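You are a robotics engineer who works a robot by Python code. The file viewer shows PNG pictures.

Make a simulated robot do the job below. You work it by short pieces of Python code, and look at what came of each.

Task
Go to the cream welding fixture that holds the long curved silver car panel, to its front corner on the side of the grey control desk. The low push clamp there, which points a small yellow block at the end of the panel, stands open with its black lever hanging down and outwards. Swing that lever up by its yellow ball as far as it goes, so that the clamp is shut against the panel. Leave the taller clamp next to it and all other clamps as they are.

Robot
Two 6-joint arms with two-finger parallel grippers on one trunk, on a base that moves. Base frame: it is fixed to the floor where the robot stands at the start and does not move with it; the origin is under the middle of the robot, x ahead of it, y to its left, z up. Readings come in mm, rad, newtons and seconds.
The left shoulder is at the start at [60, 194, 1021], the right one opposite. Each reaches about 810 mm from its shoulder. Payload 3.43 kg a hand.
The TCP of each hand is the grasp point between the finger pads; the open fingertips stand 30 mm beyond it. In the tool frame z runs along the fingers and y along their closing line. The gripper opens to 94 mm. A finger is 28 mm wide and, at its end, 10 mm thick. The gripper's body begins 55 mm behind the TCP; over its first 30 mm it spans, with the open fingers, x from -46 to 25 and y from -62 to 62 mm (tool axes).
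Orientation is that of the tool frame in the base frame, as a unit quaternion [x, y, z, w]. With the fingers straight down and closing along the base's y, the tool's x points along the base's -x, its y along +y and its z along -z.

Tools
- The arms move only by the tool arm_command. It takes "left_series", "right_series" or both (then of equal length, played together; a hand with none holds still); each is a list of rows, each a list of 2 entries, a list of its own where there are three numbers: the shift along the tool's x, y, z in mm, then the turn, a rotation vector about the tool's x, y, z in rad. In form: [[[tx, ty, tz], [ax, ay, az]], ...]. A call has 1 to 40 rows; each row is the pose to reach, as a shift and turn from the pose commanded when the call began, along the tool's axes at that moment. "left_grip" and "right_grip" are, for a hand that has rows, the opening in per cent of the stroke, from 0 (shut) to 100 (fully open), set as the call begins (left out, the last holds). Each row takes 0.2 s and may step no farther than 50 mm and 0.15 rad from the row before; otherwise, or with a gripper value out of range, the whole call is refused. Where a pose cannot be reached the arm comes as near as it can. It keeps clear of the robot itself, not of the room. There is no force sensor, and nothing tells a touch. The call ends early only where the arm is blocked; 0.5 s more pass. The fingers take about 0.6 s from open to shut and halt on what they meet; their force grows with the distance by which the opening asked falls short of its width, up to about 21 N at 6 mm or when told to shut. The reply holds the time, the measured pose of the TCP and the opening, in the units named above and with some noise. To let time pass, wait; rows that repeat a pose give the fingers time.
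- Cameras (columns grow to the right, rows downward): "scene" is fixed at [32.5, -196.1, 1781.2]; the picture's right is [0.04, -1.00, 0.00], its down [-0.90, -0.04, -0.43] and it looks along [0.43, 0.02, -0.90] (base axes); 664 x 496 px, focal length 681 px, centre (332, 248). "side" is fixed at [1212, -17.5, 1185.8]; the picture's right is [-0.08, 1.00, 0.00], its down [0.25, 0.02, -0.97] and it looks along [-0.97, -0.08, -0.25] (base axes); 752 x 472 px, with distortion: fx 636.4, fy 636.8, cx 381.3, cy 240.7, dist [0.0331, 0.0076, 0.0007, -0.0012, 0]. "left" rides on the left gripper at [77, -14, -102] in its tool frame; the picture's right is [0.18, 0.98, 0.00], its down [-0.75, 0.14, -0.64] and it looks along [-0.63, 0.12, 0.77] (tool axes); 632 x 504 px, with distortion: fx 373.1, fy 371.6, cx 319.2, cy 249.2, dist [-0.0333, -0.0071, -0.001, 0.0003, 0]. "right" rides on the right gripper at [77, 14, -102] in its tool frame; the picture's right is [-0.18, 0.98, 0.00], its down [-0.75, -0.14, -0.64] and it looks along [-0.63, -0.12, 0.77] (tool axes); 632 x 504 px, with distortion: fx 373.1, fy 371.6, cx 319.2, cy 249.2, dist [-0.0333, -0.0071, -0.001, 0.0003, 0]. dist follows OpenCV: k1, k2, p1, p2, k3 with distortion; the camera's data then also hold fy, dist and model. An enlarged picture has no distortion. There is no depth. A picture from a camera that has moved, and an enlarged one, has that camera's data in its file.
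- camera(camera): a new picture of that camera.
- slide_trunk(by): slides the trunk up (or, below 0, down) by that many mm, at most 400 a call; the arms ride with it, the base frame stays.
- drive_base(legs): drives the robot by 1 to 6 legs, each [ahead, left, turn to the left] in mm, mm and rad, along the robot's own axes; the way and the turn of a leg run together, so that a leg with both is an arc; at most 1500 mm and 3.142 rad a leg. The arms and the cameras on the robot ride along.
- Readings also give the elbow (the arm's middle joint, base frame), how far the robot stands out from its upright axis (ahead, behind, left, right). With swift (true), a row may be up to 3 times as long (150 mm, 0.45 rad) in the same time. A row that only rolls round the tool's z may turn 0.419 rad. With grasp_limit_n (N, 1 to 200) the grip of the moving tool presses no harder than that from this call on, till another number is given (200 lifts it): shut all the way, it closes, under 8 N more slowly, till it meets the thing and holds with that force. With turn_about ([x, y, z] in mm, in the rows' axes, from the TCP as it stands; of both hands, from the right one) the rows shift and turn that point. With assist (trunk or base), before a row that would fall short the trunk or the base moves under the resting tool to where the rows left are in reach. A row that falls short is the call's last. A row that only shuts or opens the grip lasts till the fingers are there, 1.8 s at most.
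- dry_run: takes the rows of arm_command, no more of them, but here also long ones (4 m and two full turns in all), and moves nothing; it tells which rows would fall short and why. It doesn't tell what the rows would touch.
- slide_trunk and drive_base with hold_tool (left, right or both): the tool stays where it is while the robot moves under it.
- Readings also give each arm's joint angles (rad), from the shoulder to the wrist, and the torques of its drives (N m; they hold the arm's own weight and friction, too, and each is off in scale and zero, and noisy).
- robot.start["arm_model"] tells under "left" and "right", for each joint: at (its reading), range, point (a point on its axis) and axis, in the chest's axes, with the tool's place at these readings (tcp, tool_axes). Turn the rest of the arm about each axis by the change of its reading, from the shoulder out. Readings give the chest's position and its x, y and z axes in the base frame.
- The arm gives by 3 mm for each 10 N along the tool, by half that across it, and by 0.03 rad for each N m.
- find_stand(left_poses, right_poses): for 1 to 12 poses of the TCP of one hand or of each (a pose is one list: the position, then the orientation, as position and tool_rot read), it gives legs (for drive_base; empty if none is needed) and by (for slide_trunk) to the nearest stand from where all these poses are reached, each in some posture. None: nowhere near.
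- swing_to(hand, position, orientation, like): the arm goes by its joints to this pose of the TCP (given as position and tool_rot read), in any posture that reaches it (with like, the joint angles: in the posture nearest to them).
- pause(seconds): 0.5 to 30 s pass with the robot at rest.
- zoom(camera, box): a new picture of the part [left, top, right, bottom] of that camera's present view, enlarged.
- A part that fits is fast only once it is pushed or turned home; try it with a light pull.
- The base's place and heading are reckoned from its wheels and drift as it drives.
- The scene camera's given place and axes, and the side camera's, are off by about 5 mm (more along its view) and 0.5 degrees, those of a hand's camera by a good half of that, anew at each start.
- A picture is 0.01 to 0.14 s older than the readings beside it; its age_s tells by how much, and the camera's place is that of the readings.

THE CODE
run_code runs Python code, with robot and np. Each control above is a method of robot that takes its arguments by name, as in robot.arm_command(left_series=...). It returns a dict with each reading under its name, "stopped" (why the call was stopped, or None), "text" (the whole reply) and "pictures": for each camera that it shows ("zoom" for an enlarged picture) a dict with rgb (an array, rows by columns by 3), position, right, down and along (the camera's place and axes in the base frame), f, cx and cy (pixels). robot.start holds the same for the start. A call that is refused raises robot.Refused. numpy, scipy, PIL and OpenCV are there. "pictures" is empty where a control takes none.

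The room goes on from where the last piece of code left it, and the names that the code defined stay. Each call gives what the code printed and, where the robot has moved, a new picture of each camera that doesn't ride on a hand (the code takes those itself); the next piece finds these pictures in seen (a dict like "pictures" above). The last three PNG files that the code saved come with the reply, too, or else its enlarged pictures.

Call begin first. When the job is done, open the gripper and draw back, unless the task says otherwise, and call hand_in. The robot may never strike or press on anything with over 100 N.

Request:
begin()

```text
The code runs in /workdir/runs/start0.
t: 0.0
left_position: [317.6, 260.5, 1179.9]
left_tool_rot: [0.0, 1.0, 0.0, 0.0]
left_opening: 94.0
left_joint angles: [-0.239, -0.155, 0.0, 1.693, -0.342, 1.682, 0.215]
left_joint torques: [-1.35, -3.0, -0.36, -4.5, -0.02, -0.04, 0.06]
left_elbow: [47.2, 306.0, 1320.6]
right_position: [311.9, -471.3, 1123.3]
right_tool_rot: [0.0, 1.0, -0.001, 0.0]
right_opening: 94.0
right_joint angles: [0.548, -0.052, 0.0, 1.522, -0.298, 1.489, -0.55]
right_joint torques: [-1.98, -8.41, -0.41, -5.34, 0.02, 0.08, -0.02]
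right_elbow: [76.2, -313.1, 1316.7]
trunk travel left (down, up): [-450.0, 140.0]
robot x, y, heading: [-3.0, -1.7, 0.002]
stands out: [364.0, 299.0, 374.0, 532.0]
chest position: [-0.1, -0.4, 1020.5]
chest axes: [[1.0, 0.0, 0.0001], [0.0, 1.0, 0.0], [-0.0001, 0.0, 1.0]]
at 0 s; pictures: scene, side
```

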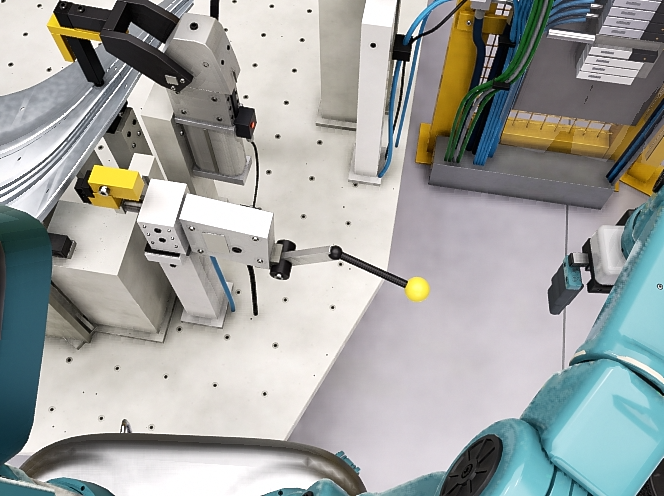

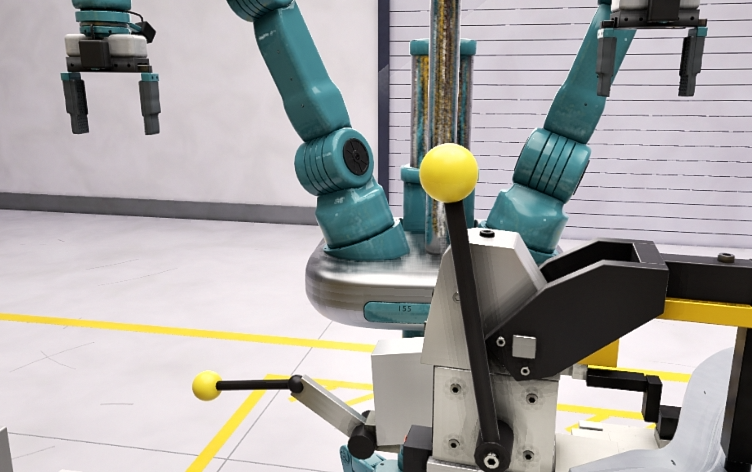

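```python
import numpy as np, json
from PIL import Image
print(robot.start.keys())
print(robot.start['arm_model'])
def save(p,name): Image.fromarray(p['rgb']).save(name)
for k,p in robot.start['pictures'].items():
    print(k,{a:b for a,b in p.items() if a!='rgb'})
r=robot.camera(camera='right'); save(r['pictures']['right'],'r0.png'); R0=r['pictures']['right']
print({a:b for a,b in R0.items() if a!='rgb'})
z=robot.zoom(camera='scene',box=[220,180,450,350]); Zs=z['pictures']['zoom']; save(Zs,'zs.png')
print({a:b for a,b in Zs.items() if a!='rgb'}, Zs['rgb'].shape)
z=robot.zoom(camera='side',box=[180,320,420,472]); Zd=z['pictures']['zoom']; save(Zd,'zd.png')
print({a:b for a,b in Zd.items() if a!='rgb'}, Zd['rgb'].shape)
```

```text
dict_keys(['stopped', 'text', 't', 'left_position', 'left_tool_rot', 'left_opening', 'left_joint angles', 'left_joint torques', 'left_elbow', 'right_position', 'right_tool_rot', 'right_opening', 'right_joint angles', 'right_joint torques', 'right_elbow', 'trunk travel left (down, up)', 'robot x, y, heading', 'stands out', 'chest position', 'chest axes', 'pictures', 'arm_model'])
{'left': {'at': [-0.23963, -0.15603, 0.0, 1.69367, -0.34208, 1.68215, 0.2138], 'range': [[-2.25147, 2.25147], [-1.46608, 2.05949], [0.0, 0.0], [0.03491, 2.56563], [-2.86234, 2.86234], [-2.00713, 2.00713], [-3.00197, 3.00197]], 'point': [[60.1, 140.8, -146.8], [60.1, 194.4, 0.0], [45.6, 230.1, 87.5], [45.6, 307.5, 299.5], [131.9, 300.7, 342.4], [317.7, 260.3, 363.9], [317.7, 260.2, 293.9]], 'axis': [[0.0001, 0.3429, 0.9394], [0.2374, 0.9125, -0.3331], [0.0, 0.0, 0.0], [0.2374, 0.9125, -0.3331], [-0.9709, 0.2115, -0.1124], [0.2129, 0.9771, 0.0001], [-0.0013, 0.0002, 1.0]], 'slides': [False, False, False, False, False, False, False], 'tcp': [317.9, 260.2, 158.9], 'tool_axes':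 [[-1.0, 0.0006, -0.0013], [0.0006, 1.0, -0.0002], [0.0013, -0.0002, -1.0]]}, 'right': {'at': [0.54768, -0.05236, 0.0, 1.52158, -0.29793, 1.48824, -0.55065], 'range': [[-2.25147, 2.25147], [-1.46608, 2.05949], [0.0, 0.0], [0.03491, 2.56563], [-2.86234, 2.86234], [-2.00713, 2.00713], [-3.00197, 3.00197]], 'point': [[60.1, -140.8, -146.8], [60.1, -194.4, 0.0], [55.8, -224.6, 90.6], [75.7, -313.0, 297.3], [149.1, -370.2, 323.2], [311.7, -469.9, 307.5], [311.7, -469.9, 237.5]], 'axis': [[-0.0001, 0.3429, -0.9394], [0.5208, 0.802, 0.2927], [0.0, 0.0, 0.0], [0.5208, 0.802, 0.2927], [0.8493, -0.5214, -0.0825], [0.5232, 0.8522, 0.0002], [0.0001, 0.0002, -1.0]], 'slides': [False, False, False, False, False, False, False], 'tcp': [311.7, -469.9, 102.4], 'tool_axes': [[-1.0, -0.0001, -0.0001], [-0.0001, 1.0, 0.0002], [0.0001, 0.0002, -1.0]]}}
scene {'position': array([  32.5, -196.1, 1781.2]), 'right': array([ 0.042 , -0.9991,  0.    ]), 'down': array([-0.8997, -0.0378, -0.4348]), 'along': array([ 0.4344,  0.0183, -0.9005]), 'f': 681.4, 'cx': 332.0, 'cy': 248.0, 'age_s': 0.091}
right {'position': array([ 235.1, -454.2, 1224.5]), 'right': array([1.843e-01, 9.829e-01, 8.000e-04]), 'down': array([ 0.7532, -0.1418,  0.6424]), 'along': array([ 0.6315, -0.1177, -0.7664]), 'f': 373.1, 'cx': 319.2, 'cy': 249.2, 'fy': 371.6, 'dist': array([-0.0333, -0.0071, -0.001 ,  0.0003,  0.    ]), 'model': 'radial', 'age_s': 0.104}
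left {'position': array([ 239.8,  244.2, 1281.5]), 'right': array([-1.826e-01,  9.832e-01,  2.000e-04]), 'down': array([0.7531, 0.1398, 0.6429]), 'along': array([ 0.632 ,  0.1176, -0.7659]), 'f': 373.1, 'cx': 319.2, 'cy': 249.2, 'fy': 371.6, 'dist': array([-0.0333, -0.0071, -0.001 ,  0.0003,  0.    ]), 'model': 'radial', 'age_s': 0.087}
side {'position': array([1212. ,  -17.5, 1185.8]), 'right': array([-0.0792,  0.9969,  0.    ]), 'down': array([ 0.2485,  0.0197, -0.9684]), 'along': array([-0.9654, -0.0767, -0.2493]), 'f': 636.4, 'cx': 381.3, 'cy': 240.7, 'fy': 636.8, 'dist': array([ 0.0331,  0.0076,  0.0007, -0.0012,  0.    ]), 'model': 'radial', 'age_s': 0.11}
{'position': array([ 235.1, -454.2, 1224.5]), 'right': array([1.843e-01, 9.829e-01, 8.000e-04]), 'down': array([ 0.7532, -0.1418,  0.6424]), 'along': array([ 0.6315, -0.1177, -0.7664]), 'f': 373.1, 'cx': 319.2, 'cy': 249.2, 'fy': 371.6, 'dist': array([-0.0333, -0.0071, -0.001 ,  0.0003,  0.    ]), 'model': 'radial', 'age_s': 0.104}
{'position': array([  32.5, -196.1, 1781.2]), 'right': array([ 0.042 , -0.9991,  0.    ]), 'down': array([-0.8997, -0.0378, -0.4348]), 'along': array([ 0.4344,  0.0183, -0.9005]), 'f': 1967.1, 'cx': 323.3, 'cy': 198.9, 'age_s': 0.091} (496, 664, 3)
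{'position': array([1212. ,  -17.5, 1185.8]), 'right': array([-0.0792,  0.9969,  0.    ]), 'down': array([ 0.2485,  0.0197, -0.9684]), 'along': array([-0.9654, -0.0767, -0.2493]), 'f': 1985.9, 'cx': 628.1, 'cy': -246.2, 'age_s': 0.11} (472, 752, 3)
at 0 s; pictures: r0.png, zs.png, zd.png
```

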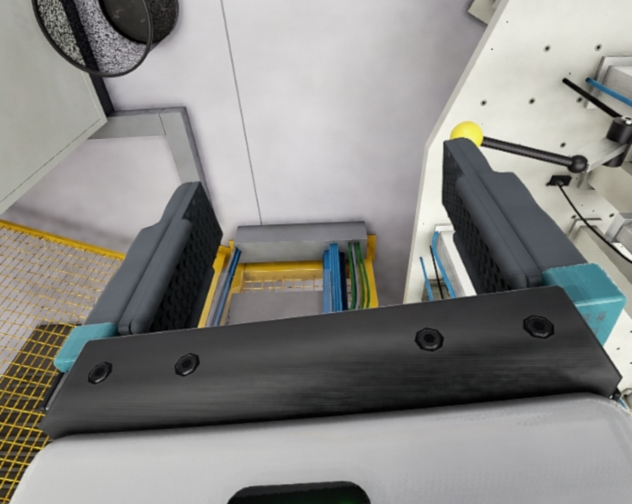

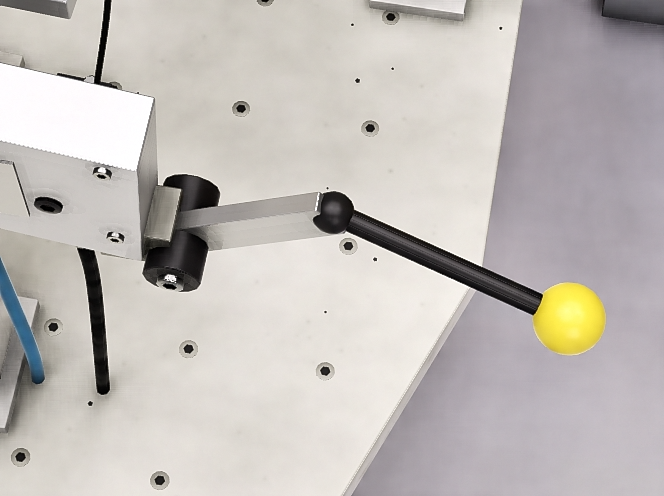

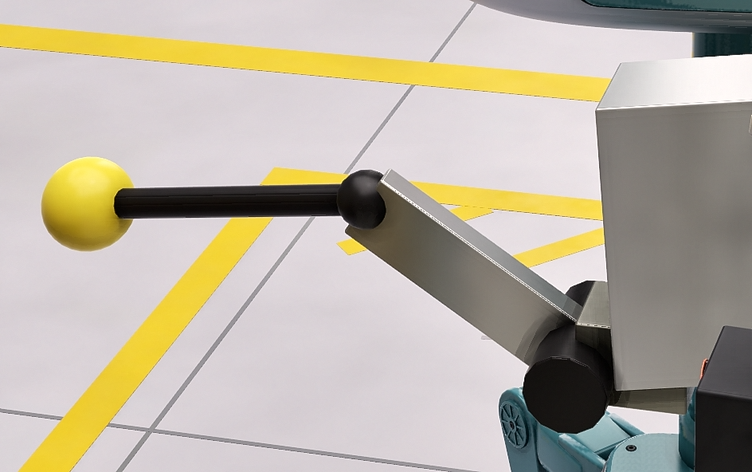

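```python
import cv2
def ray(p,u,v):
    if 'dist' in p and p.get('dist') is not None:
        K=np.array([[p['f'],0,p['cx']],[0,p.get('fy',p['f']),p['cy']],[0,0,1.]])
        x,y=cv2.undistortPoints(np.array([[[u,v]]],float),K,np.array(p['dist'],float))[0,0]
    else:
        x=(u-p['cx'])/p['f']; y=(v-p['cy'])/p.get('fy',p['f'])
    d=np.array(p['along'])+x*np.array(p['right'])+y*np.array(p['down'])
    return np.array(p['position'],float), d/np.linalg.norm(d)
def tri(*obs):
    A=np.zeros((3,3));b=np.zeros(3);rs=[ray(*o) for o in obs]
    for o,d in rs:
        M=np.eye(3)-np.outer(d,d);A+=M;b+=M@o
    X=np.linalg.solve(A,b)
    return X,[round(float(np.linalg.norm(np.cross(X-o,d))),1) for o,d in rs]
def proj(p,X):
    X=np.array(X,float)-p['position']
    c=np.array([X@p['right'],X@p['down'],X@p['along']])
    x,y=c[0]/c[2],c[1]/c[2]
    if p.get('dist') is not None:
        k1,k2,p1,p2,k3=p['dist'];r2=x*x+y*y;k=1+k1*r2+k2*r2*r2
        x,y=x*k+2*p1*x*y+p2*(r2+2*x*x),y*k+p1*(r2+2*y*y)+2*p2*x*y
    return np.array([p['cx']+p['f']*x,p['cy']+p.get('fy',p['f'])*y])
np.set_printoptions(precision=3,suppress=True)
ball=tri((Zs,569.5,318.5),(Zd,87,203.5));print('ball',ball)
print('ball3',tri((Zs,569.5,318.5),(Zd,87,203.5),(R0,466,136)))
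knee=tri((Zs,333,212),(Zd,365,199));print('knee',knee)
print('hubfar',tri((Zs,193,190),(Zd,565,394)))
print('hubnear',tri((Zs,171,273),(Zd,590,305)))
print('D ball',73/1967*np.linalg.norm(ball[0]-Zs['position']), 92/1986*np.linalg.norm(ball[0]-Zd['position']))
z=robot.zoom(camera='scene',box=[40,120,300,320]); Zs2=z['pictures']['zoom']; save(Zs2,'zs.png')
z=robot.zoom(camera='side',box=[330,300,752,472]); Zd2=z['pictures']['zoom']; save(Zd2,'zd.png')
r=robot.camera(camera='left'); save(r['pictures']['left'],'l0.png'); L0=r['pictures']['left']
```

```text
ball (array([ 447.427, -313.674,  782.132]), [0.0, 0.0])
ball3 (array([ 449.218, -312.222,  784.034]), [2.7, 1.0, 2.9])
knee (array([ 492.06 , -181.583,  812.371]), [0.5, 0.5])
hubfar (array([531.104, -97.701, 752.548]), [1.5, 1.5])
hubnear (array([475.284, -91.482, 759.344]), [0.4, 0.4])
D ball 40.38474781144051 42.336417324892054
at 0 s; pictures: zs.png, zd.png, l0.png
```

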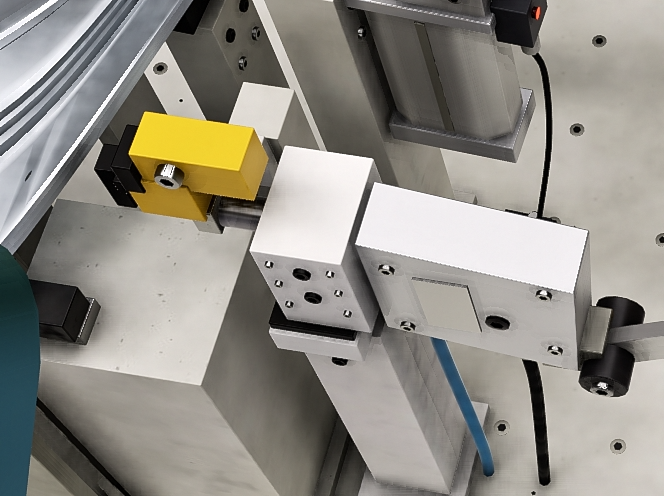

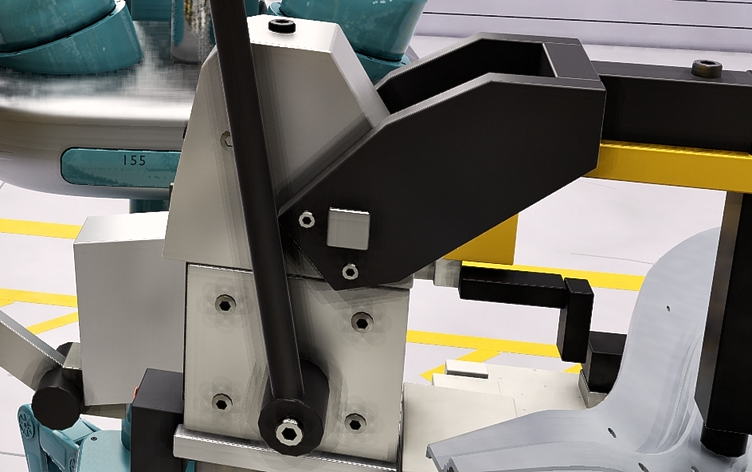

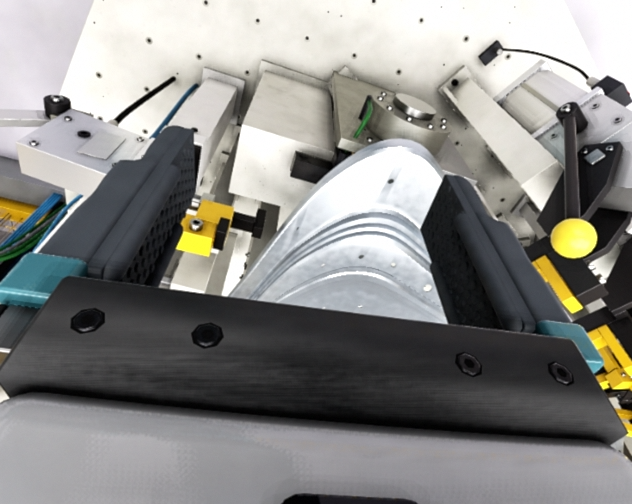

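```python
from scipy.spatial.transform import Rotation as Rot
def onz(p,u,v,z):
    o,d=ray(p,u,v); return o+d*(z-o[2])/d[2]
c1=tri((Zs,154,97),(Zd,597,110));print('body top rear far',c1)
c2=tri((Zs,137,168),(Zd,620,63));print('body top rear near',c2)
zt=c1[0][2]
for a,b in [((373,182),(588,231)),((356,243),(572,294)),((285,147),(374,158))]:
    A=onz(Zs2,*a,zt);B=onz(Zs2,*b,zt);d=B-A;print(A,B,np.degrees(np.arctan2(d[1],d[0])))
d=ball[0]-knee[0];print('rod',d,np.degrees(np.arctan2(d[1],d[0])))
S0=robot.start['pictures']['scene'];D0=robot.start['pictures']['side']
print('tall clamp top screw',tri((S0,192,27),(D0,487,233)))
def frame(tilt,az):
    # az: direction (deg) of the outward vector; tilt>0: fingers point inward (toward the hub side)
    out=np.array([np.cos(np.radians(az)),np.sin(np.radians(az)),0]);up=np.array([0,0,1.])
    t=np.radians(tilt)
    z=-up*np.cos(t)-out*np.sin(t); x=out*np.cos(t)-up*np.sin(t); y=np.cross(z,x)
    return Rot.from_matrix(np.array([x,y,z]).T)
hub=np.array([503,-95,756.]);az=-104.5
out=np.array([np.cos(np.radians(az)),np.sin(np.radians(az)),0]);up=np.array([0,0,1.])
for tilts in [(0,0),(30,0),(45,-20),(60,-10)]:
    poses=[]
    for s in np.linspace(0,1,6):
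        th=np.radians(7+s*105);P=hub+227*(out*np.cos(th)+up*np.sin(th))
        poses.append(list(P)+list(frame(tilts[0]+s*(tilts[1]-tilts[0]),az).as_quat()))
    try: print(tilts,robot.find_stand(right_poses=[[float(x) for x in p] for p in poses])['text'])
    except Exception as e: print(e)
```

```text
body top rear far (array([527.427, -84.761, 870.778]), [1.2, 1.2])
body top rear near (array([484.872, -79.527, 871.652]), [1.0, 1.0])
[555.749  50.686 870.778] [526.733 -85.766 870.778] -102.00500706663315
[512.445  55.265 870.778] [483.23  -79.571 870.778] -102.22523257796453
[578.73  109.409 870.778] [573.071  52.402 870.778] -95.66954026582842
rod [ -44.634 -132.091  -30.24 ] -108.67012450953641
tall clamp top screw (array([ 710.17 ,   27.204, 1064.149]), [0.6, 0.6])
(0, 0) legs: [[0.0, 0.0, 0.262]]
by: 0.0
(30, 0) legs: [[0.0, 0.0, 0.262]]
by: 0.0
(45, -20) legs: [[0.0, 75.0, 0.0], [0.0, 0.0, 0.262]]
by: 0.0
(60, -10) legs: [[0.0, 0.0, 0.262]]
by: 0.0
at 0 s; pictures: scene, side
```

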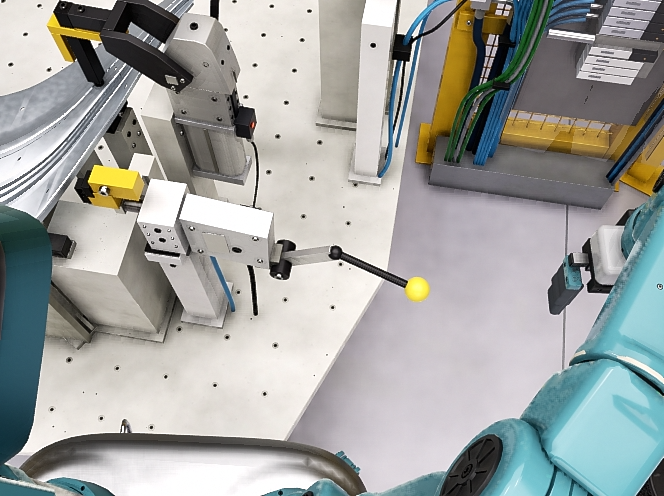

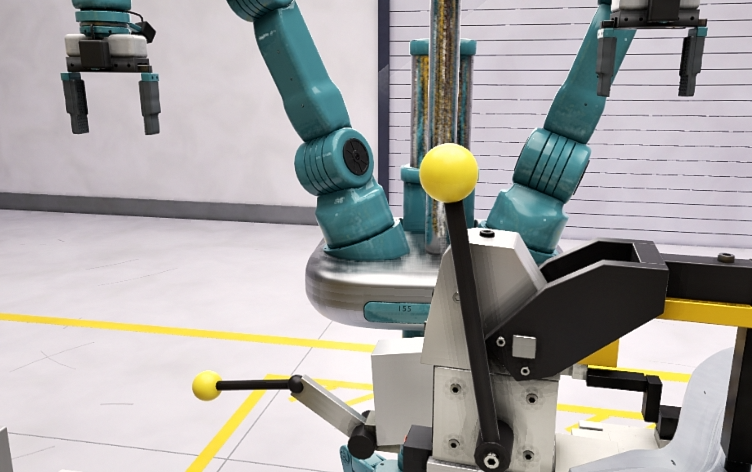

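```python
state={'last':robot.start}
cmd={'p':np.array(robot.start['right_position'],float),'R':Rot.from_quat(robot.start['right_tool_rot'])}
def rows_for(poses,p0=None,R0_=None):
    p0=cmd['p'] if p0 is None else p0; R0_=cmd['R'] if R0_ is None else R0_
    return [[[float(x) for x in R0_.inv().apply(np.array(p)-p0)],[float(x) for x in (R0_.inv()*R).as_rotvec()]] for p,R in poses]
def interp(p0,Ra,p1,Rb,step=30,ang=0.1):
    rv=(Ra.inv()*Rb).as_rotvec()
    n=int(max(1,np.ceil(np.linalg.norm(np.array(p1)-p0)/step),np.ceil(np.linalg.norm(rv)/ang)))
    return [(p0+(np.array(p1)-p0)*i/n,Ra*Rot.from_rotvec(rv*i/n)) for i in range(1,n+1)]
az=-102
out=np.array([np.cos(np.radians(az)),np.sin(np.radians(az)),0])
def arc(tilts,th0=7,th1=112,n=15):
    return [(hub+227*(out*np.cos(np.radians(th0+s*(th1-th0)))+up*np.sin(np.radians(th0+s*(th1-th0)))),frame(tilts[0]+s*(tilts[1]-tilts[0]),az)) for s in np.linspace(0,1,n)]
for tilts in [(0,0),(30,0),(45,20),(60,30)]:
    A=arc(tilts)
    P=[(np.array([430,-380,950.]),frame(tilts[0],az))]+A
    r=robot.dry_run(right_series=rows_for(P)); print(tilts,r['text'])
```

```text
(0, 0) every row is in reach
(30, 0) every row is in reach
(45, 20) every row is in reach
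(60, 30) every row is in reach
at 0 s; pictures: scene, side
```

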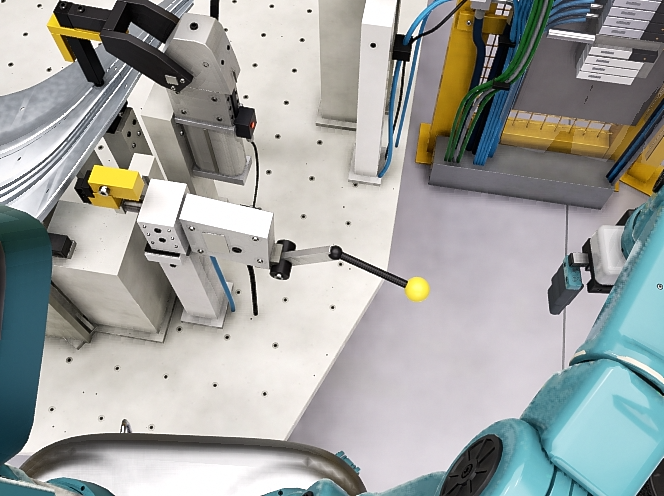

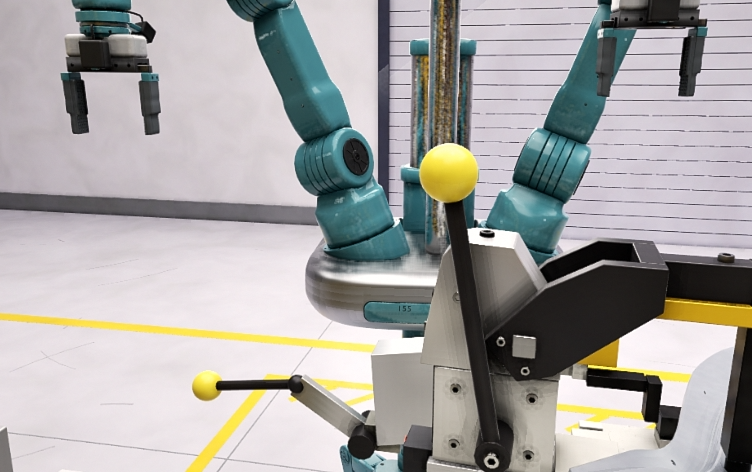

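```python
def show(r):
    print('t',r['t'],'stopped',r['stopped'],'pos',np.array(r['right_position']),'err',np.array(r['right_position'])-cmd['p'],
      'roterr',(cmd['R'].inv()*Rot.from_quat(r['right_tool_rot'])).as_rotvec(),'open',r['right_opening'])
    print('   q',r['right_joint angles'],'tau',r['right_joint torques'],'chest',r['chest position'])
def play(poses,grip=None,**kw):
    a=dict(right_series=rows_for(poses));a.update(kw)
    if grip is not None:a['right_grip']=grip
    r=robot.arm_command(**a); state['last']=r
    cmd['p']=np.array(poses[-1][0],float);cmd['R']=poses[-1][1]
    show(r)
    if r['stopped']: print(r['text'])
    return r
def goto(p,R,step=25,ang=0.1,**kw): return play(interp(cmd['p'],cmd['R'],np.array(p,float),R,step,ang),**kw)
def cam(name,c='right'):
    p=robot.camera(camera=c)['pictures'][c]; save(p,name); return p
def zoom(c,box,name):
    p=robot.zoom(camera=c,box=[int(b) for b in box])['pictures']['zoom']; save(p,name); return p
r=goto([452,-310,960],frame(0,az))
print(r['text'])
R1=cam('r1.png')
for X in [ball[0],knee[0],hub]: print(proj(R1,X))
```

```text
t 3.3 stopped None pos [ 450.5 -307.2  960.1] err [-1.5  2.8  0.1] roterr [-0.001  0.002 -0.002] open 94.0
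   q [0.143, 0.33, 0.0, 1.785, -0.414, 1.014, -1.288] tau [-3.55, -11.41, -0.49, -4.63, 0.07, 0.0, 0.06] chest [-0.0, -0.5, 1020.5]
t: 3.3
left_position: [317.7, 260.4, 1179.8]
left_tool_rot: [0.0, 1.0, 0.0, 0.0]
left_opening: 94.0
left_joint angles: [-0.241, -0.157, 0.0, 1.695, -0.342, 1.682, 0.215]
left_joint torques: [-1.18, -2.6, -0.4, -4.97, -0.01, 0.01, 0.05]
left_elbow: [47.2, 306.0, 1320.6]
right_position: [450.5, -307.2, 960.1]
right_tool_rot: [-0.63, 0.776, 0.0, -0.001]
right_opening: 94.0
right_joint angles: [0.143, 0.33, 0.0, 1.785, -0.414, 1.014, -1.288]
right_joint torques: [-3.55, -11.41, -0.49, -4.63, 0.07, 0.0, 0.06]
right_elbow: [193.3, -312.8, 1287.2]
right joints allow a turn about the tool's z of: [4.189, -1.571]
trunk travel left (down, up): [-450.0, 140.0]
robot x, y, heading: [-3.0, -1.7, 0.002]
stands out: [515.0, 299.0, 374.0, 408.0]
chest position: [-0.0, -0.5, 1020.5]
chest axes: [[1.0, -0.0001, -0.0001], [0.0001, 1.0, 0.0], [0.0001, 0.0, 1.0]]
[320.983  71.542]
[331.234 250.65 ]
[348.867 275.319]
at 3 s; pictures: scene, side, r1.png
```

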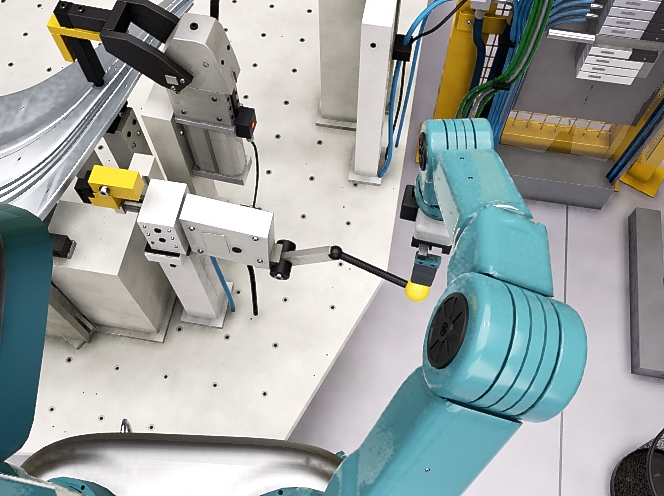

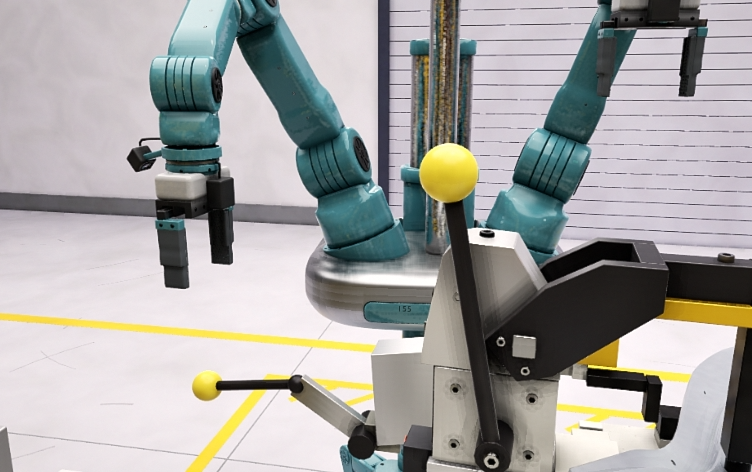

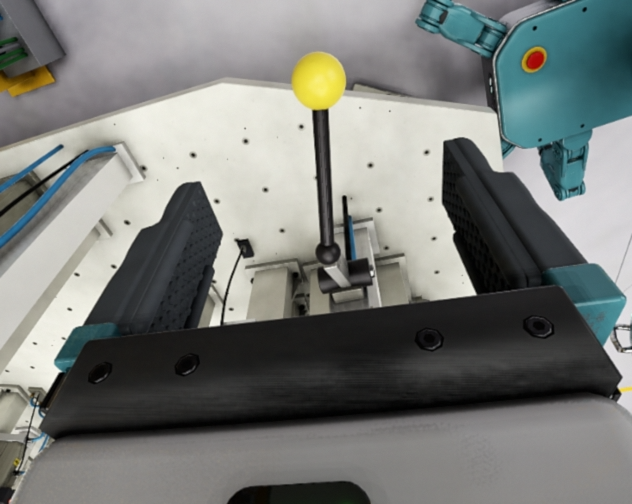

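```python
Z1=zoom('right',[280,200,410,304],'z1.png')
r=goto([400,-230,1000],frame(15,az))
R2=cam('r2.png')
for X in [ball[0],knee[0],hub]: print(proj(R2,X))
c=proj(R2,hub)
Z2=zoom('right',[c[0]-70,c[1]-56,c[0]+70,c[1]+56],'z2.png')
```

```text
t 5.0 stopped None pos [ 399.7 -228.9 1001.4] err [-0.3  1.1  1.4] roterr [ 0.001 -0.004  0.002] open 94.0
   q [0.065, 0.11, 0.0, 2.005, -0.105, 0.965, -1.377] tau [-2.46, -7.4, -0.54, -5.12, 0.33, 0.06, -0.02] chest [0.2, -0.5, 1020.5]
[ 166.642 -125.089]
[223.345 112.204]
[266.078 148.076]
at 5 s; pictures: scene, side, z1.png, r2.png, z2.png
```

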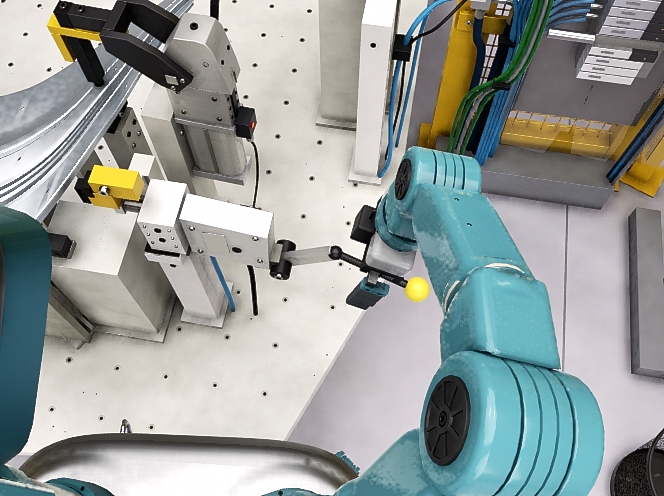

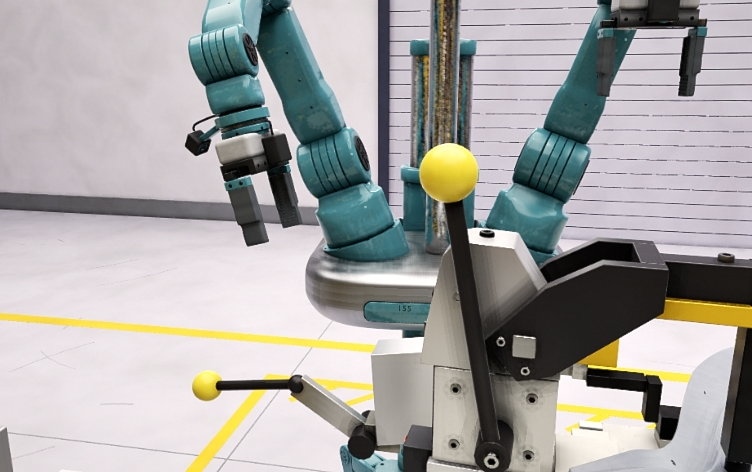

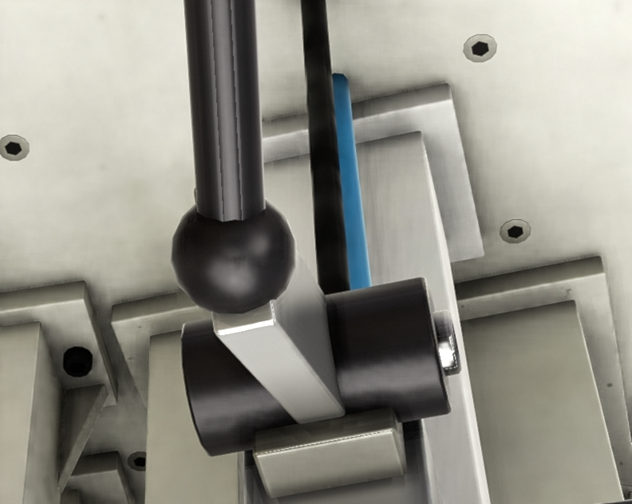

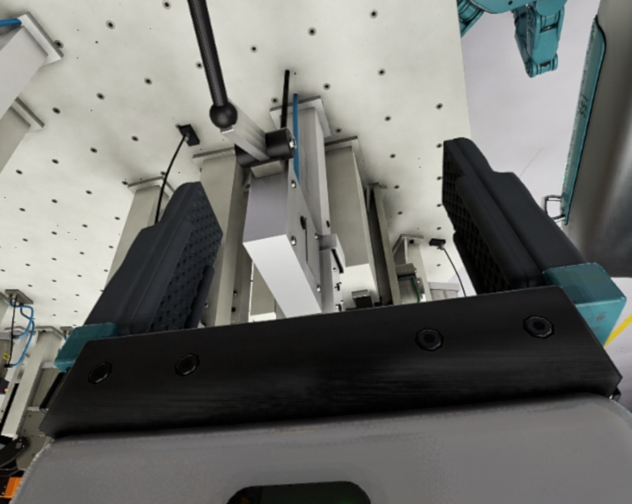

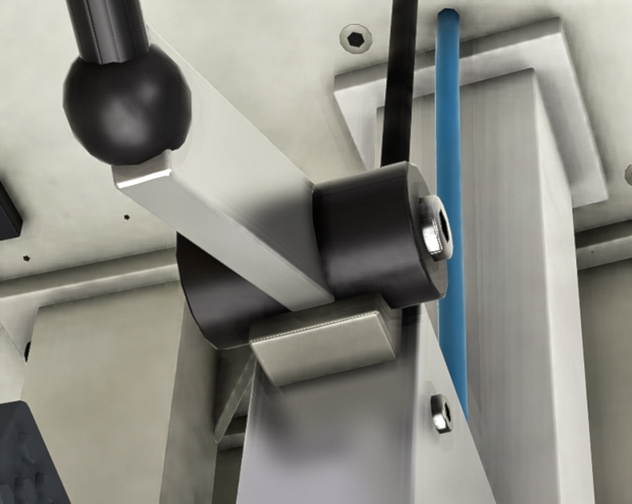

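```python
r=goto([500,-340,930],frame(5,az))
R3=cam('r3.png')
for X in [ball[0],knee[0],hub]: print(proj(R3,X))
c=proj(R3,(hub+knee[0])/2)
Z3=zoom('right',[c[0]-70,c[1]-56,c[0]+70,c[1]+56],'z3.png')
print('knee',tri((Z1,233,254),(Z2,127,102)))
print('screw',tri((Z1,452,342),(Z2,442,226)),tri((Z1,452,342),(Z2,442,226),(Zs,171,280)))
print('brk',tri((Z1,254,455),(Z2,250,344)),tri((Z1,394,428),(Z2,377,311)))
print('bar top',tri((Z1,216,333),(Z2,117,188)),tri((Z1,273,324),(Z2,171,173)))
print('bar root',tri((Z1,297,423),(Z2,293,311)),tri((Z1,345,414),(Z2,335,299)))
```

```text
t 7.0 stopped None pos [ 499.  -338.8  930.4] err [-1.   1.2  0.4] roterr [-0.001 -0.004 -0.004] open 94.0
   q [0.257, 0.506, 0.0, 1.55, -0.291, 1.021, -1.478] tau [-5.0, -13.8, -0.73, -4.53, 0.0, -0.04, 0.07] chest [-0.3, -0.1, 1020.5]
[404.75   79.681]
[395.469 262.987]
[396.609 277.156]
knee (array([ 497.338, -175.35 ,  804.895]), [0.6, 0.6])
screw (array([476.88 , -80.503, 743.582]), [0.7, 0.7]) (array([473.604, -90.29 , 754.84 ]), [1.8, 1.5, 0.9])
brk (array([527.172, -85.262, 767.359]), [0.4, 0.4]) (array([493.293, -82.702, 768.727]), [0.4, 0.4])
bar top (array([ 504.866, -165.738,  814.293]), [0.3, 0.3]) (array([ 493.822, -164.45 ,  814.703]), [0.6, 0.6])
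bar root (array([516.375, -83.834, 759.284]), [0.6, 0.6]) (array([504.102, -84.573, 761.532]), [0.6, 0.6])
at 7 s; pictures: scene, side, r3.png, z3.png
```

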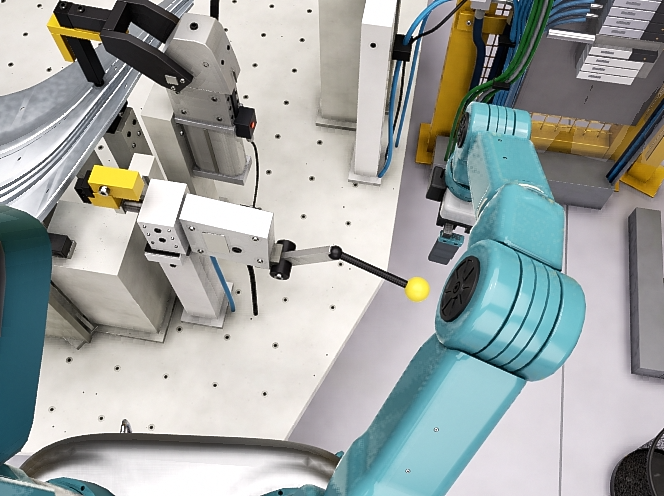

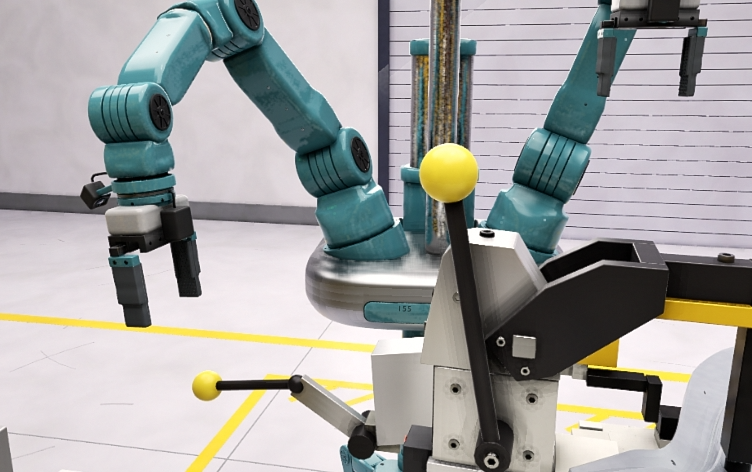

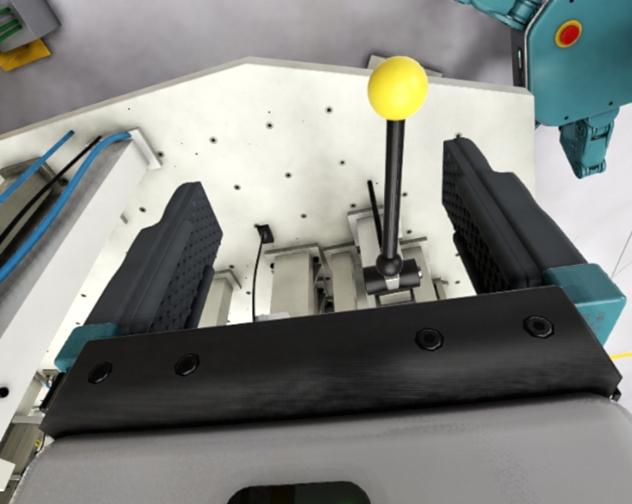

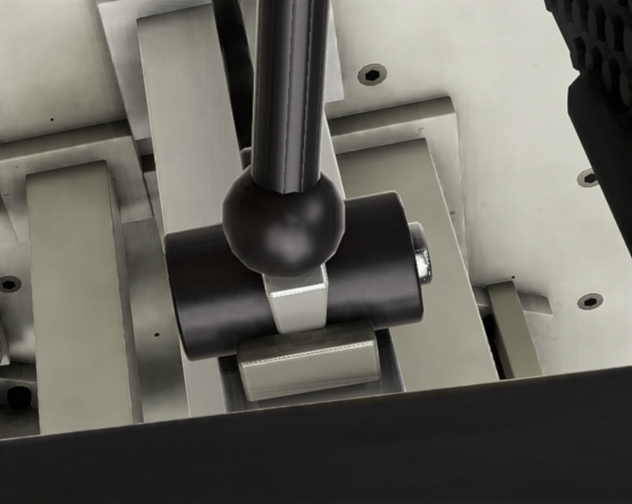

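```python
from scipy.optimize import least_squares
def ballfit(p,u,v,rad):
    im=p['rgb'].astype(float);m=((im[...,0]+im[...,1])/2-im[...,2]>70)&(im[...,0]>90)
    yy,xx=np.mgrid[:m.shape[0],:m.shape[1]];m&=(xx-u)**2+(yy-v)**2<(rad*1.3)**2
    cs,_=cv2.findContours(m.astype(np.uint8),cv2.RETR_EXTERNAL,cv2.CHAIN_APPROX_NONE)
    c=max(cs,key=cv2.contourArea);h=cv2.convexHull(c)[:,0,:].astype(float)
    D=np.array([ray(p,a,b)[1] for a,b in h])
    n=np.linalg.lstsq(D,np.ones(len(D)),rcond=None)[0];ang=np.arccos(1/np.linalg.norm(n));n/=np.linalg.norm(n)
    return proj(p,p['position']+n*300),ang
bo=[]
for p,u,v,rad in [(Zs,569.5,318.5,37),(Zd,87,203.5,46),(R1,319,80.5,29),(R3,398,87.5,32)]:
    c,a=ballfit(p,u,v,rad);bo.append((p,c[0],c[1]));print(c,np.sin(a)*np.linalg.norm(ball[0]-p['position']))
obs={'ball':bo,
'knee':[(Zs,333,212),(Zd,364,199),(Z1,233,254),(Z2,127,102),(Z3,283,218)],
'bkf':[(Z1,254,455),(Z2,250,344),(Z3,239,365),(Zs,181,189)],
'bkn':[(Z1,394,428),(Z2,377,311),(Z3,375,342),(Zs,170,240)],
'screw':[(Z1,453,342),(Z2,443,226),(Z3,428,252),(Zs,171,280)],
'btf':[(Z1,216,333),(Z2,117,188),(Z3,271,295),(Zs,319,193),(Zd,381,180)],
'btn':[(Z1,273,324),(Z2,171,173),(Z3,327,286),(Zd,390,170)],
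'topf':[(Zs,154,97),(Zd,597,110),(R2,243,243)],
'topn':[(Zs,137,168),(Zd,620,63),(R2,287,233)],
'h1':[(Z1,480,48),(Z3,372,74)],
}
del obs['h1']
def kind(p):
    if np.allclose(p['position'],S0['position']):return 0
    if np.allclose(p['position'],D0['position']):return 1
    return 2
def adj(p,e):
    M=np.array([p['right'],p['down'],p['along']]).T
    M2=M@Rot.from_rotvec(e[3:]).as_matrix();q=dict(p);q['position']=p['position']+M@e[:3];q['right'],q['down'],q['along']=M2.T;return q
names=list(obs)
def res(x):
    E=x[:18].reshape(3,6);X=x[18:].reshape(-1,3);o=[]
    for n,P in zip(names,X):
        for p,u,v in obs[n]:
            q=adj(p,E[kind(p)]);d=np.linalg.norm(P-p['position'])
            o+=list((proj(q,P)-[u,v])/p['f']*d/0.8)
    for k,s in enumerate([1,1,.6]): o+=list(E[k,:3]/(4*s))+list(E[k,3:]/(0.007*s))
    return np.array(o)
x0=np.r_[np.zeros(18),np.concatenate([tri(*obs[n])[0] for n in names])]
s=least_squares(res,x0,loss='soft_l1',x_scale='jac');E=s.x[:18].reshape(3,6);X=dict(zip(names,s.x[18:].reshape(-1,3)))
print(E,s.cost,np.abs(s.fun).max())
for n in names:print(n,X[n],tri(*obs[n]))
for a,b in [('bkf','bkn'),('btf','btn'),('topf','topn')]:
    d=X[a]-X[b];print(a,d,np.degrees(np.arctan2(d[1],d[0])))
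d=(X['btf']+X['btn'])/2-(X['bkf']+X['bkn'])/2;print(d,np.degrees(np.arctan2(d[1],d[0])))
print('far cap',tri((adj(Zd,E[1]),565,394),(adj(Zs,E[0]),193,192)))
```

```text
[568.624 318.099] 19.653027900670505
[ 88.782 202.807] 19.620867345107467
[318.186  81.588] 18.809376205935767
[396.959  89.037] 18.937863466556273
[[-1.134  0.42   1.553  0.002 -0.006 -0.004]
 [ 2.518  3.006 -0.715 -0.008  0.004  0.   ]
 [ 0.294 -0.025  0.448 -0.001  0.    -0.005]] 8.668040878103225 2.209700462043394
ball [ 453.169 -306.196  774.369] (array([ 450.861, -311.   ,  783.804]), [4.2, 0.8, 2.4, 2.8])
knee [ 497.647 -174.805  804.675] (array([ 494.487, -181.248,  812.297]), [2.2, 1.2, 1.1, 1.9, 3.0])
bkf [526.303 -86.069 768.756] (array([523.736, -92.954, 774.498]), [1.2, 1.8, 2.3, 2.8])
bkn [493.006 -82.639 769.188] (array([491.178, -89.188, 774.755]), [1.0, 1.5, 2.1, 2.6])
screw [475.773 -83.07  747.073] (array([474.349, -89.561, 753.232]), [1.2, 2.1, 1.4, 1.4])
btf [ 503.846 -166.691  816.225] (array([ 500.583, -173.312,  823.492]), [1.4, 2.0, 3.2, 2.5, 1.8])
btn [ 493.429 -164.864  815.765] (array([ 491.082, -171.113,  823.28 ]), [0.7, 2.2, 2.6, 1.6])
topf [532.861 -77.792 863.223] (array([527.647, -85.142, 870.084]), [0.7, 1.7, 1.1])
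topn [488.72  -72.654 862.921] (array([484.54 , -80.074, 870.28 ]), [1.0, 2.0, 1.9])
bkf [33.297 -3.429 -0.432] -5.880230699595181
btf [10.417 -1.827  0.461] -9.949080994822591
topf [44.142 -5.138  0.302] -6.6388916660498465
[-11.017 -81.423  47.023] -97.70540675590225
far cap (array([535.523, -90.555, 744.225]), [0.2, 0.2])
at 7 s; pictures: none, as the robot has not moved
```

```python
az=-96.7
out=np.array([np.cos(np.radians(az)),np.sin(np.radians(az)),0]);ax=np.cross(out,up)
hub=np.array([507,-87,745.5]);B0=X['ball'].copy()
def ballat(phi,B=None): 
    B=B0 if B is None else B
    return hub+Rot.from_rotvec(ax*np.radians(phi)).apply(B-hub)
T0=55
def pose(phi): return ballat(phi),frame(max(T0-phi,-15),az)
Rg=frame(T0,az);zt_=Rg.apply([0,0,1])
pre=B0-zt_*75
print(pre,ballat(60),ballat(90))
P=[(pre+[0,-20,60],Rg),(pre,Rg)]+[pose(f) for f in range(0,121,10)]
d=robot.dry_run(right_series=rows_for(P));print(d['text'])
if 'every row' in d['text']:
    goto(pre+[0,-20,60],Rg)
    r=goto(pre,Rg,step=15)
    R4=cam('r4.png');c=proj(R4,B0);print(c,proj(adj(R4,E[2]),B0))
```

```text
[ 446.001 -367.213  817.387] [ 469.152 -170.14   953.906] [482.669 -55.074 969.479]
right hand would fall short: row 15 (row 15: the arm would meet the robot's body; short by 12.0 mm and 0.0 rad; no clear posture reaches the last pose from here; it does with the base 71.0 mm ahead and 71.0 to the left; it does with the tool turned by [0.209, 0.157, -0.052] rad about the base axes; with assist the robot looks for a place from which the rows are in reach)
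at 7 s; pictures: scene, side
```

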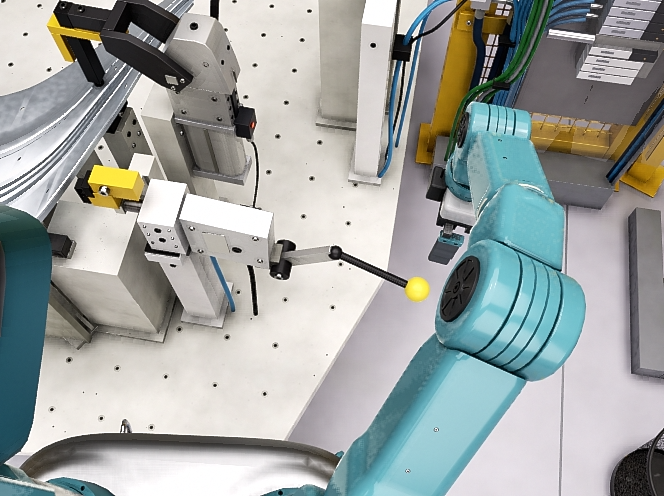

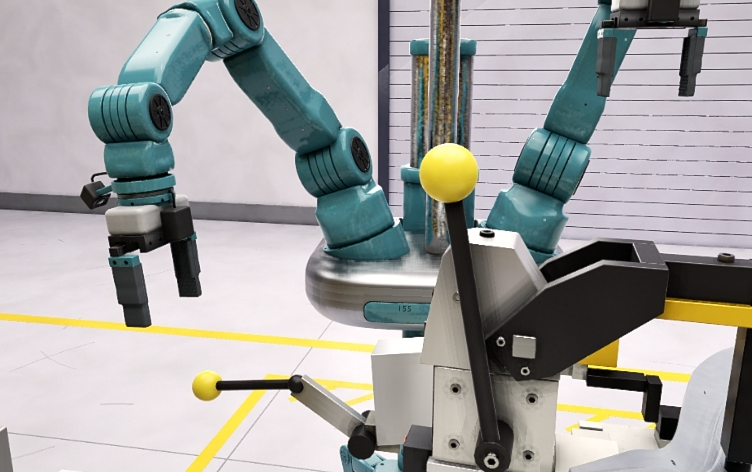

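```python
def pose(phi): return ballat(phi),frame(max(T0-phi,0),az)
P=[(pre+[0,-20,60],Rg),(pre,Rg)]+[pose(f) for f in range(0,121,10)]
d=robot.dry_run(right_series=rows_for(P));print(d['text'])
goto(pre+[0,-20,60],Rg)
r=goto(pre,Rg,step=15)
R4=cam('r4.png');c=proj(R4,B0);print(c,proj(adj(R4,E[2]),B0))
cb,a=ballfit(R4,c[0],c[1],50);print(cb,20/np.sin(a),np.linalg.norm(B0-R4['position']))
```

```text
every row is in reach
t 9.3 stopped None pos [ 446.  -386.2  877.4] err [-0.001  1.013  0.013] roterr [-0.002 -0.002 -0.001] open 94.0
   q [0.757, 0.752, 0.0, 1.344, 0.504, 1.442, -2.403] tau [-4.76, -16.22, -0.36, -3.87, 0.7, 0.7, 0.06] chest [-0.0, -0.6, 1020.5]
t 10.6 stopped None pos [ 446.7 -364.4  817.6] err [0.699 2.813 0.213] roterr [ 0.001 -0.002  0.   ] open 94.0
   q [0.757, 0.852, 0.0, 1.396, 0.518, 1.307, -2.477] tau [-4.65, -16.5, -0.56, -3.0, 0.66, 0.71, -0.02] chest [0.1, -0.5, 1020.5]
[317.763 141.06 ] [317.637 140.633]
[317.802 145.069] 192.51427679053327 189.97553697446864
at 11 s; pictures: scene, side, r4.png
```

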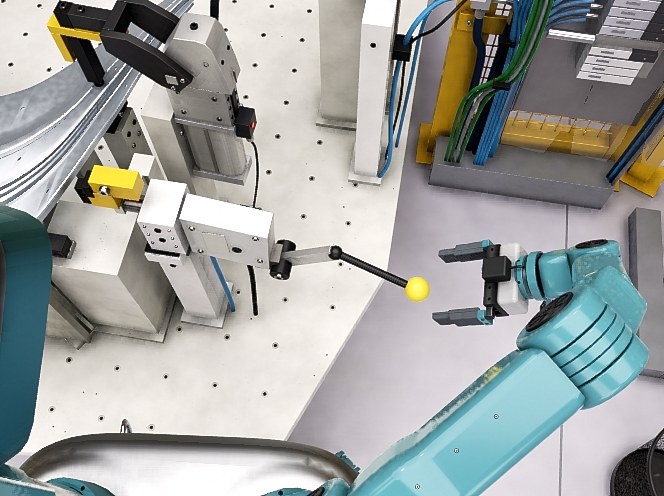

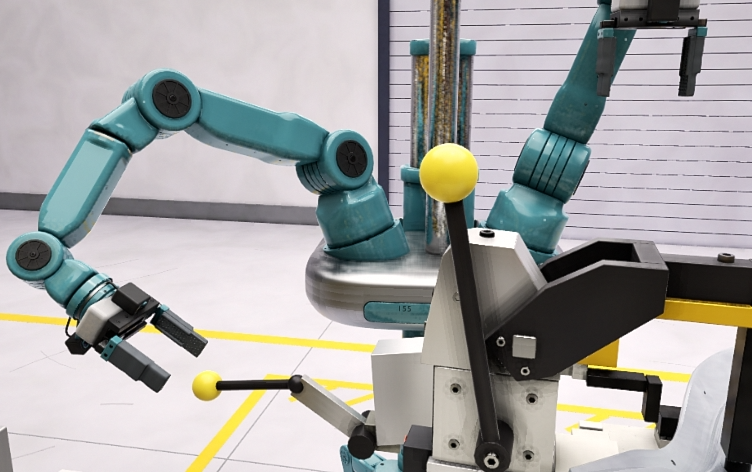

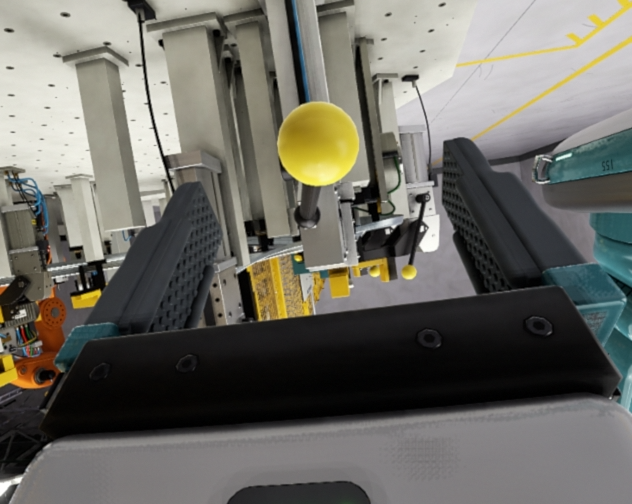

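```python
t=tri(bo[2],bo[3],(R4,*cb));print(t)
B0=(t[0]+B0)/2 if np.linalg.norm(t[0]-B0)>6 else t[0]
print(B0)
cmd['p']=cmd['p']+[-0.2,1.3,0.3]
r=goto(B0-zt_*25,Rg,step=15)
r=goto(B0,Rg,step=8)
R5=cam('r5.png');c=proj(R5,B0);print(c)
cb5,a=ballfit(R5,c[0],c[1],65);print(cb5,20/np.sin(a),np.linalg.norm(B0-R5['position']))
o,dv=ray(R5,*cb5);Bm=o+dv*19.85/np.sin(a);print('ball in tool',Rg.inv().apply(Bm-np.array(r['right_position'])))
Zpre=zoom('scene',[50,140,190,245],'zpre.png')
```

```text
(array([ 452.974, -306.93 ,  776.337]), [0.5, 0.2, 0.3])
[ 452.974 -306.93   776.337]
t 11.9 stopped None pos [ 449.6 -326.1  790.9] err [-0.984  1.169  0.224] roterr [-0.003 -0.002 -0.002] open 94.0
   q [0.712, 0.885, 0.0, 1.485, 0.56, 1.183, -2.513] tau [-4.14, -16.09, -0.5, -2.73, 0.66, 0.72, -0.02] chest [-0.1, -0.6, 1020.5]
t 13.0 stopped None pos [ 451.9 -306.   775.7] err [-1.074  0.93  -0.637] roterr [-0.001 -0.003 -0.001] open 94.0
   q [0.686, 0.913, 0.0, 1.524, 0.59, 1.121, -2.536] tau [-4.27, -15.7, -0.42, -2.57, 0.54, 0.8, -0.01] chest [0.1, -0.4, 1020.5]
[318.21  232.257]
[314.597 244.531] 116.71306137013687 127.0633459897282
ball in tool [  3.885  -1.569 -12.321]
at 13 s; pictures: scene, side, r5.png, zpre.png
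```

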